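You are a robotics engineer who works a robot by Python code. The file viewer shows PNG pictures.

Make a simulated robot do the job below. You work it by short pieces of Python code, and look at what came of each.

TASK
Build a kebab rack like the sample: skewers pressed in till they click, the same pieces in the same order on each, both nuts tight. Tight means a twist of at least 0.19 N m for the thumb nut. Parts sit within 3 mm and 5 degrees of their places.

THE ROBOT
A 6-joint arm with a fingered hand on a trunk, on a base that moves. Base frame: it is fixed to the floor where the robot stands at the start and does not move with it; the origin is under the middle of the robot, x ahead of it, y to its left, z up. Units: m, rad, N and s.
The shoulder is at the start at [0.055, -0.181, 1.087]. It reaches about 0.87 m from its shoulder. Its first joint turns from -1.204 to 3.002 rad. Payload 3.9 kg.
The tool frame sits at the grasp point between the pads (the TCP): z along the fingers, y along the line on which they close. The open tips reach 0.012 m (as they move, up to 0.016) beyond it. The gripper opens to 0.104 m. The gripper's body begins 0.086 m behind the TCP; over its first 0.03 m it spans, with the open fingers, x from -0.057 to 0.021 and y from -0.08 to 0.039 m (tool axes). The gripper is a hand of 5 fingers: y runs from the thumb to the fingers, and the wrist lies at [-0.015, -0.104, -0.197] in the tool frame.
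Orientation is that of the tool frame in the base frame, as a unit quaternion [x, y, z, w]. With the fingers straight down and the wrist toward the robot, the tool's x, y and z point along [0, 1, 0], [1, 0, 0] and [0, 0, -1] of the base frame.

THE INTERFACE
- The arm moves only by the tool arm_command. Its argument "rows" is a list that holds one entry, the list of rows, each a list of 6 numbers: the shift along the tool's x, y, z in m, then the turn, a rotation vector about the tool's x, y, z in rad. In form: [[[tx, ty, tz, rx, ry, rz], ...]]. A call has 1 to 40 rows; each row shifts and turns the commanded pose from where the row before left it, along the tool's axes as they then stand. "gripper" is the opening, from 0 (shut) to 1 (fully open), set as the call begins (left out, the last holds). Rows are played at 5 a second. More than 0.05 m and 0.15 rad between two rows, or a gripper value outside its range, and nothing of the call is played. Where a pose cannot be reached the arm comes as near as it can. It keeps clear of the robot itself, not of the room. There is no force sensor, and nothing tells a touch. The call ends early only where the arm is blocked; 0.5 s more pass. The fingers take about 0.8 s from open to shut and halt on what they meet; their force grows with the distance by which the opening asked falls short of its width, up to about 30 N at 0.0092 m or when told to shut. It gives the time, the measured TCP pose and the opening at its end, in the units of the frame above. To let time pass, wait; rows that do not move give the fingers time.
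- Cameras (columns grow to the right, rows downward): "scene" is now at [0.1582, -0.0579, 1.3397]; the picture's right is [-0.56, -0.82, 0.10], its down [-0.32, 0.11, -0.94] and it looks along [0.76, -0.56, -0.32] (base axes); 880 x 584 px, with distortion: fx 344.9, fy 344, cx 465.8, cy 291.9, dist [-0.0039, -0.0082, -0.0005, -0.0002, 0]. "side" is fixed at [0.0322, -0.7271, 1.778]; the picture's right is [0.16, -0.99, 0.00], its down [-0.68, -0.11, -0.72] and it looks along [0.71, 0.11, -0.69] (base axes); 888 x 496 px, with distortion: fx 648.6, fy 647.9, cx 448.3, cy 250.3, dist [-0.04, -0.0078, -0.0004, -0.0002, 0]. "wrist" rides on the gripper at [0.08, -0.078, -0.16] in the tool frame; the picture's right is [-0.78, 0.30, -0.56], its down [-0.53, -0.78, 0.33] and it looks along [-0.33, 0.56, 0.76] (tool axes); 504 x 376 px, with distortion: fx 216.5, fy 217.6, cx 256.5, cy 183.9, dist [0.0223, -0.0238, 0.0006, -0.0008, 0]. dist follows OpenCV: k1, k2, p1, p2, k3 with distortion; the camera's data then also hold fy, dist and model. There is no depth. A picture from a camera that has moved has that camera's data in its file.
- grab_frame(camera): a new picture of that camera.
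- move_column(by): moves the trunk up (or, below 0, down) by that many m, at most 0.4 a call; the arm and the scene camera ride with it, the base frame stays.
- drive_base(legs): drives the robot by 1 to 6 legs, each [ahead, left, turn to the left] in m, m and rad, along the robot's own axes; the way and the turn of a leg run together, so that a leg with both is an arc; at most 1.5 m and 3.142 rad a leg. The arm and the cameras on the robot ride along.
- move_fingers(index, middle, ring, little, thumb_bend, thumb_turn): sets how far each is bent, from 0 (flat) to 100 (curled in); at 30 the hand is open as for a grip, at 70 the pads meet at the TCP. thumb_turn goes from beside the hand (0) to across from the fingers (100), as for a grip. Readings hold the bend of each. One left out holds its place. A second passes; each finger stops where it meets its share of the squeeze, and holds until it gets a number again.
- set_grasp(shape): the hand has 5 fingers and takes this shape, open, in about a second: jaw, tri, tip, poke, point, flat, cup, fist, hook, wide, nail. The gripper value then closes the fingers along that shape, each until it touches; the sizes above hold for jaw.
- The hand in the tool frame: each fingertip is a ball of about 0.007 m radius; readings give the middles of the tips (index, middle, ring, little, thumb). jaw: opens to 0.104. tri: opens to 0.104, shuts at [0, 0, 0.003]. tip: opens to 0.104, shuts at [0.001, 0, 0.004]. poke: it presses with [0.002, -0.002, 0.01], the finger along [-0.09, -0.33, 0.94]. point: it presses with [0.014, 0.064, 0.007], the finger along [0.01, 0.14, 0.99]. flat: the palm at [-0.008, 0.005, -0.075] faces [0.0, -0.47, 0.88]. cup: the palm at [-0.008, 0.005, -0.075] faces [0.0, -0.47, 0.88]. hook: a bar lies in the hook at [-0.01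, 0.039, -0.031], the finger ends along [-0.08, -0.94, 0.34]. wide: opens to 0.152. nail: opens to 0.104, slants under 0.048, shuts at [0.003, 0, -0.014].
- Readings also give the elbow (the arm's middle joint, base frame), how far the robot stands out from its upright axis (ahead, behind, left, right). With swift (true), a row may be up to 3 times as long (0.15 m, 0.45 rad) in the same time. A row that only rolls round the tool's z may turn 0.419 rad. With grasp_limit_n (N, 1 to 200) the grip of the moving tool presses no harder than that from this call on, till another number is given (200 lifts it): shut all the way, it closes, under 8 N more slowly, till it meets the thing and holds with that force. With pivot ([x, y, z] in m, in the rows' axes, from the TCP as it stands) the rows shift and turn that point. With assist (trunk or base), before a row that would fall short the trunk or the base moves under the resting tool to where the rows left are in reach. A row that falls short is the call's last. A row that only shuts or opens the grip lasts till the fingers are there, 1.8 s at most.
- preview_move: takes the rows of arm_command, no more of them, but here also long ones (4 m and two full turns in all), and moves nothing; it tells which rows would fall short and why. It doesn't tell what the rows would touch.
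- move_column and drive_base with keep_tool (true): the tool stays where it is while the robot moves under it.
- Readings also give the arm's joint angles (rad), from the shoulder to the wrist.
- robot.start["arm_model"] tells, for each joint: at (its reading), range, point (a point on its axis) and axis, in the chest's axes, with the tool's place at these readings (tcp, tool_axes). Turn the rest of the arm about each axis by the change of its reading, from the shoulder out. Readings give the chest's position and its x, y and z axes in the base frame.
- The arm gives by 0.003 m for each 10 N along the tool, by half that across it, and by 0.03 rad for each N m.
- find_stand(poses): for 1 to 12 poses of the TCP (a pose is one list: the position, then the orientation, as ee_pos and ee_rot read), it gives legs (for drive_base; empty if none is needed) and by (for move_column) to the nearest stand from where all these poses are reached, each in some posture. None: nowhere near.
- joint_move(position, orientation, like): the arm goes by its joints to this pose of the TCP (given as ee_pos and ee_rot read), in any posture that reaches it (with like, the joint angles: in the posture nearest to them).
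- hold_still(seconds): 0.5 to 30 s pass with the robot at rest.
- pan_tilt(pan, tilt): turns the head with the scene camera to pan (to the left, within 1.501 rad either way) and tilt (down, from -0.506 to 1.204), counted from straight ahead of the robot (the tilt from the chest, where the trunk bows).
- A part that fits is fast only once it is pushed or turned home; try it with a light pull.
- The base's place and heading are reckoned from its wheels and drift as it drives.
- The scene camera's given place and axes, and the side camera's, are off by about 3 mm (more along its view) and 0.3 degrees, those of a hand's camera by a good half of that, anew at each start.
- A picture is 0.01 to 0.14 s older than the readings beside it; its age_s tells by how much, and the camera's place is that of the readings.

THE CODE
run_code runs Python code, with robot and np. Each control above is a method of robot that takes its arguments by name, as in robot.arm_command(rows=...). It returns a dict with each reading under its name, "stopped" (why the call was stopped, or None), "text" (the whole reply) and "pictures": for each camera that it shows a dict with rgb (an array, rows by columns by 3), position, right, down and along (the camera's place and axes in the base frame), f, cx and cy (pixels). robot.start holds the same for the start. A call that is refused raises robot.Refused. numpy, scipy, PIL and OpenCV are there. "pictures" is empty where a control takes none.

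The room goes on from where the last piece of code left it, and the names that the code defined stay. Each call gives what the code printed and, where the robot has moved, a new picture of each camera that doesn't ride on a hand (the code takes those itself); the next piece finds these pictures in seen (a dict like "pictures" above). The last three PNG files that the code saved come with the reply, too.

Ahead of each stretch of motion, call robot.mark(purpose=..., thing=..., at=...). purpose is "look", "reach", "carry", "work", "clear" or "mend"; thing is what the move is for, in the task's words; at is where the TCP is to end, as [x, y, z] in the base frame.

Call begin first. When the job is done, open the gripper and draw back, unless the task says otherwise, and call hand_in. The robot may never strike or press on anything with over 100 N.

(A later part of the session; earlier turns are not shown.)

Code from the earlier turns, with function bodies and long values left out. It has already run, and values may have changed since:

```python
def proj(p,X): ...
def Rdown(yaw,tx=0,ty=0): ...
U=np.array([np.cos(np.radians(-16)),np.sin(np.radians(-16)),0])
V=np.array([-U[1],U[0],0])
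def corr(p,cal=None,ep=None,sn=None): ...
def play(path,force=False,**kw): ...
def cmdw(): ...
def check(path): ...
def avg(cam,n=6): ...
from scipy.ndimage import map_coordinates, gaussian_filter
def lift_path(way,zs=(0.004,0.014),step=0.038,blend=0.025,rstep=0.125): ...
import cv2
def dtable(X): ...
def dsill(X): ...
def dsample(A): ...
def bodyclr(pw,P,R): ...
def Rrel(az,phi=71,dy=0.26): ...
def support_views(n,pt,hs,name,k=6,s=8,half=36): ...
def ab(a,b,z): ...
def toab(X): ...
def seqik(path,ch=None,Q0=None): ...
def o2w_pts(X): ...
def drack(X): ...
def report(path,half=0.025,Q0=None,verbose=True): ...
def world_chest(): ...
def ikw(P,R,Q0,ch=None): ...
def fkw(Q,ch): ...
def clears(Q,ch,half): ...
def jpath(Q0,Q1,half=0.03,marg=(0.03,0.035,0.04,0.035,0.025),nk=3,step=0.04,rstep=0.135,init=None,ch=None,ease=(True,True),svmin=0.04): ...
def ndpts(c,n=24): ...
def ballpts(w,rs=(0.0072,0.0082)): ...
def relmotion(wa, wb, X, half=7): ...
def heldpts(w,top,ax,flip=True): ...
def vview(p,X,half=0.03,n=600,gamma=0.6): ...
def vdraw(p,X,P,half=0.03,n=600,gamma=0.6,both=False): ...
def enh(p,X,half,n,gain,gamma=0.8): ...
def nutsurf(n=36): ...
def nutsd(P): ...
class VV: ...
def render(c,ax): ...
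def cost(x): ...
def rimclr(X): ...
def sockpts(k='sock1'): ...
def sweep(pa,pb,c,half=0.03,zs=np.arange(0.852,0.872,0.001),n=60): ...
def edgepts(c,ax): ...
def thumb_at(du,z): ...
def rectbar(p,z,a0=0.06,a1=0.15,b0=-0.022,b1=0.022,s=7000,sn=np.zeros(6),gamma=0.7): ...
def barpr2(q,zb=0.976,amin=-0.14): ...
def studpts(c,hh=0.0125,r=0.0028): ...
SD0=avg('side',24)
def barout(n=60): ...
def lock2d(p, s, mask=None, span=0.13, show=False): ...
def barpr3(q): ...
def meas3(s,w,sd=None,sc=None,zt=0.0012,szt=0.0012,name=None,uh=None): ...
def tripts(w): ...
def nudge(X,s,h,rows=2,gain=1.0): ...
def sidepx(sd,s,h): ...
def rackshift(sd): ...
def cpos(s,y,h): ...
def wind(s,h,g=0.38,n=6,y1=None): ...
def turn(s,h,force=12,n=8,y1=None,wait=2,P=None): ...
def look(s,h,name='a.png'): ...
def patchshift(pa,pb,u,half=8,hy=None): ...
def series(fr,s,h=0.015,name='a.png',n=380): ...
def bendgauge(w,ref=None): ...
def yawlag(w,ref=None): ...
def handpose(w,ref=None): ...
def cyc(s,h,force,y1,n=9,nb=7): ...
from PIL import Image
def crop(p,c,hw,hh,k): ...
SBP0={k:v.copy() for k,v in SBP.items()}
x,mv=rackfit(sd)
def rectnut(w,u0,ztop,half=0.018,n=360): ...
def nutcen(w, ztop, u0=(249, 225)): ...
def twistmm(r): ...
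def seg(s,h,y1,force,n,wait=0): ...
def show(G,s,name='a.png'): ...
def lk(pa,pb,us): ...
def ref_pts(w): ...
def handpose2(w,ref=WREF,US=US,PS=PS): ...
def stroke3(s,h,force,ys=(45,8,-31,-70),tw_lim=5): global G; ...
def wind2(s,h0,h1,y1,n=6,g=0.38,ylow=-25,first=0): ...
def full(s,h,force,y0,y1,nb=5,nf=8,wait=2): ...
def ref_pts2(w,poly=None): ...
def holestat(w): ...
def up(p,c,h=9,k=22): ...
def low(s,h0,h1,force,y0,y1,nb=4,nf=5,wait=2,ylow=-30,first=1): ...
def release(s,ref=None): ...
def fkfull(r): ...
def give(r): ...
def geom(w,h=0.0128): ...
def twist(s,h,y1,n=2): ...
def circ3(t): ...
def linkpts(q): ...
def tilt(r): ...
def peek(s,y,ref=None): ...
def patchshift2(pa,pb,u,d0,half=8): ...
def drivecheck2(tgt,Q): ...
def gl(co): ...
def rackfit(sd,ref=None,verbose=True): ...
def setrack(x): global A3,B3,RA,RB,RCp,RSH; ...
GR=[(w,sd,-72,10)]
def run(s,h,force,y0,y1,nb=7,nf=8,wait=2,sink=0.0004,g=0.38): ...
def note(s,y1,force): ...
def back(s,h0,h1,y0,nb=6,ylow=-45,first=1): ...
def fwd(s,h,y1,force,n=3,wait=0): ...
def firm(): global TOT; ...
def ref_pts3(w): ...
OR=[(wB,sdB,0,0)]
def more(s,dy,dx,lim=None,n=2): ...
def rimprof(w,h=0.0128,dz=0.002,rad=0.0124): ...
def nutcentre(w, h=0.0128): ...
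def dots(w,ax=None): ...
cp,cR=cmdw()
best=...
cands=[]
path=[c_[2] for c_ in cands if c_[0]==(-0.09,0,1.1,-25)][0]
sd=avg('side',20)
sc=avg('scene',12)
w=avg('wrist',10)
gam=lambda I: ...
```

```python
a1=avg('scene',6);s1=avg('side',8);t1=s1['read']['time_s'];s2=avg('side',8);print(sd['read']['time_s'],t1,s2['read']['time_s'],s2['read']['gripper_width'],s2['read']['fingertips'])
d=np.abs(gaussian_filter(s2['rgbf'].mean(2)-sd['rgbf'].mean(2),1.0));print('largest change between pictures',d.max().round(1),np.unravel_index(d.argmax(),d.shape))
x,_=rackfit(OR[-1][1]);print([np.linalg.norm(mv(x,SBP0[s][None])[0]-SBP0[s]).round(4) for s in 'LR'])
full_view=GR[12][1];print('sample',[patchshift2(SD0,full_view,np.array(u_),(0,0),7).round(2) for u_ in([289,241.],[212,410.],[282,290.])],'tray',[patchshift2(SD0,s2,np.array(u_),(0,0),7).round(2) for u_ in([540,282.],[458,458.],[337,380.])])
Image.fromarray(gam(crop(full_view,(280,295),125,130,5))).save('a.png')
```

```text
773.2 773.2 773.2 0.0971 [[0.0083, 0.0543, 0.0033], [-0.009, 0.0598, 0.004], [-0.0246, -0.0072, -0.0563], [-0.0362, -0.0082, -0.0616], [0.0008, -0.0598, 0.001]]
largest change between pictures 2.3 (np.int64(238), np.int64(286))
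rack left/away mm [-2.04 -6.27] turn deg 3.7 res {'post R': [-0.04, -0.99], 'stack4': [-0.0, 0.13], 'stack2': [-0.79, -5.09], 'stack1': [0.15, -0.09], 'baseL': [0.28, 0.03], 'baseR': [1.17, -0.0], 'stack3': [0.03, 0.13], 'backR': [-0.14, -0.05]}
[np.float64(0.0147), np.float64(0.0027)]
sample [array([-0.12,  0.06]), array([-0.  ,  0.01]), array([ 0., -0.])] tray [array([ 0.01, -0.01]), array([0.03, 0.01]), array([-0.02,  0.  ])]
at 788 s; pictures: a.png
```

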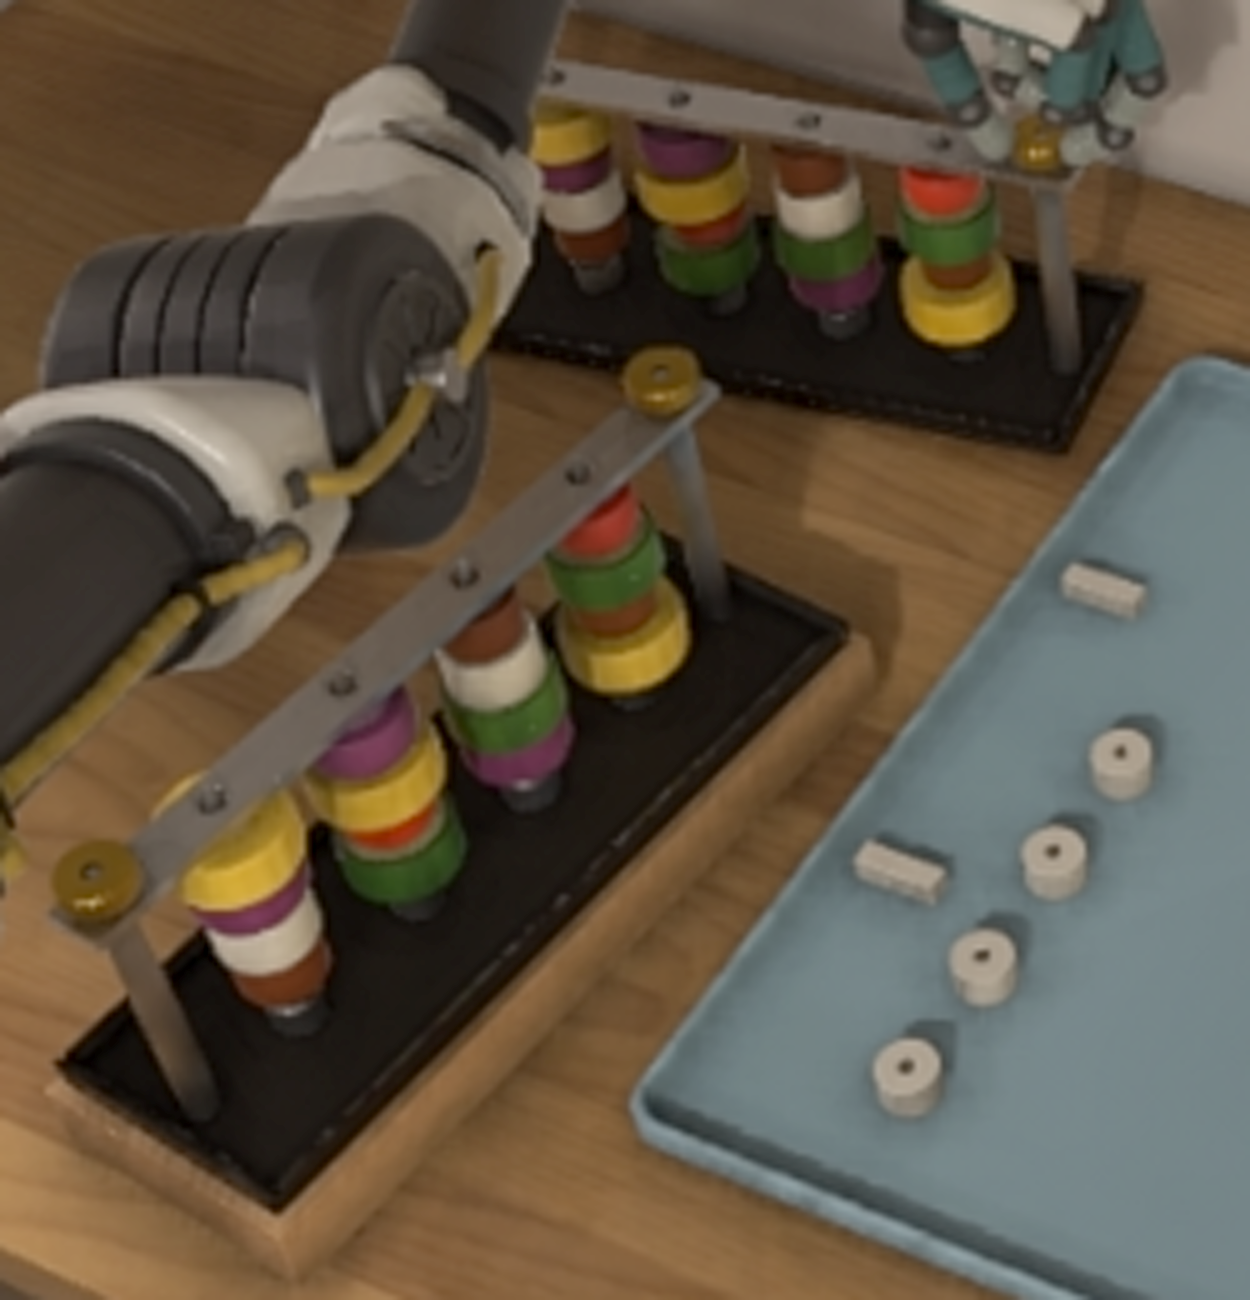

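```python
ws=[robot.grab_frame(camera='wrist') for _ in range(6)]
for r_ in ws: print(r_.get('time_s'),r_.get('ee_pos'),r_.get('fingertips',[None])[0],r_.get('bend'))
W2=avg('wrist',10);d=np.abs(gaussian_filter(W2['rgbf'].mean(2)-w['rgbf'].mean(2),1.0));print('wrist',d.max().round(1),np.unravel_index(d.argmax(),d.shape))
S2=avg('scene',10);d2=np.abs(gaussian_filter(S2['rgbf'].mean(2)-sc['rgbf'].mean(2),1.0));print('scene',d2.max().round(1),np.unravel_index(d2.argmax(),d2.shape))
Image.fromarray(np.hstack([cv2.resize(np.clip(d*40,0,255).astype(np.uint8),(783,584)),np.clip(d2*40,0,255).astype(np.uint8)])).save('a.png')
```

```text
None None None None
None None None None
None None None None
None None None None
None None None None
None None None None
wrist 5.8 (np.int64(375), np.int64(50))
scene 1.2 (np.int64(410), np.int64(469))
at 795 s; pictures: a.png
```

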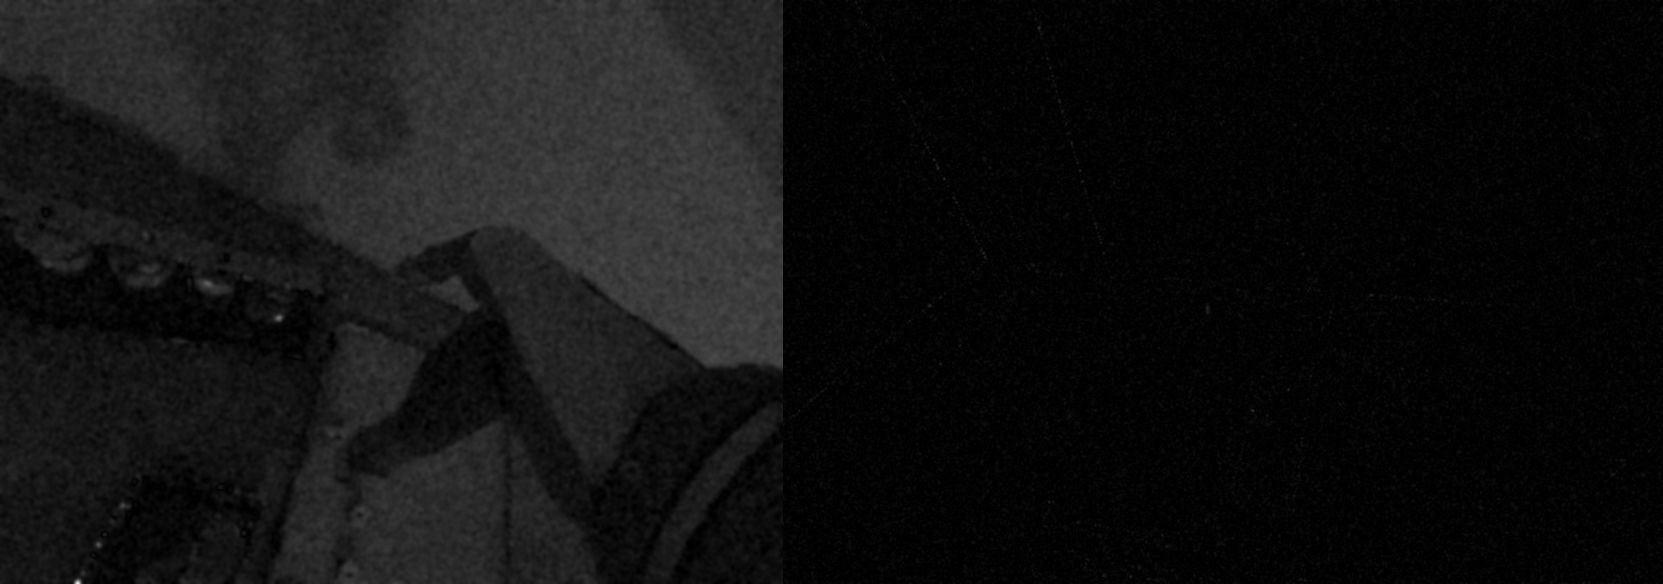

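Request:
hand_in()

```text
Handed in.
```

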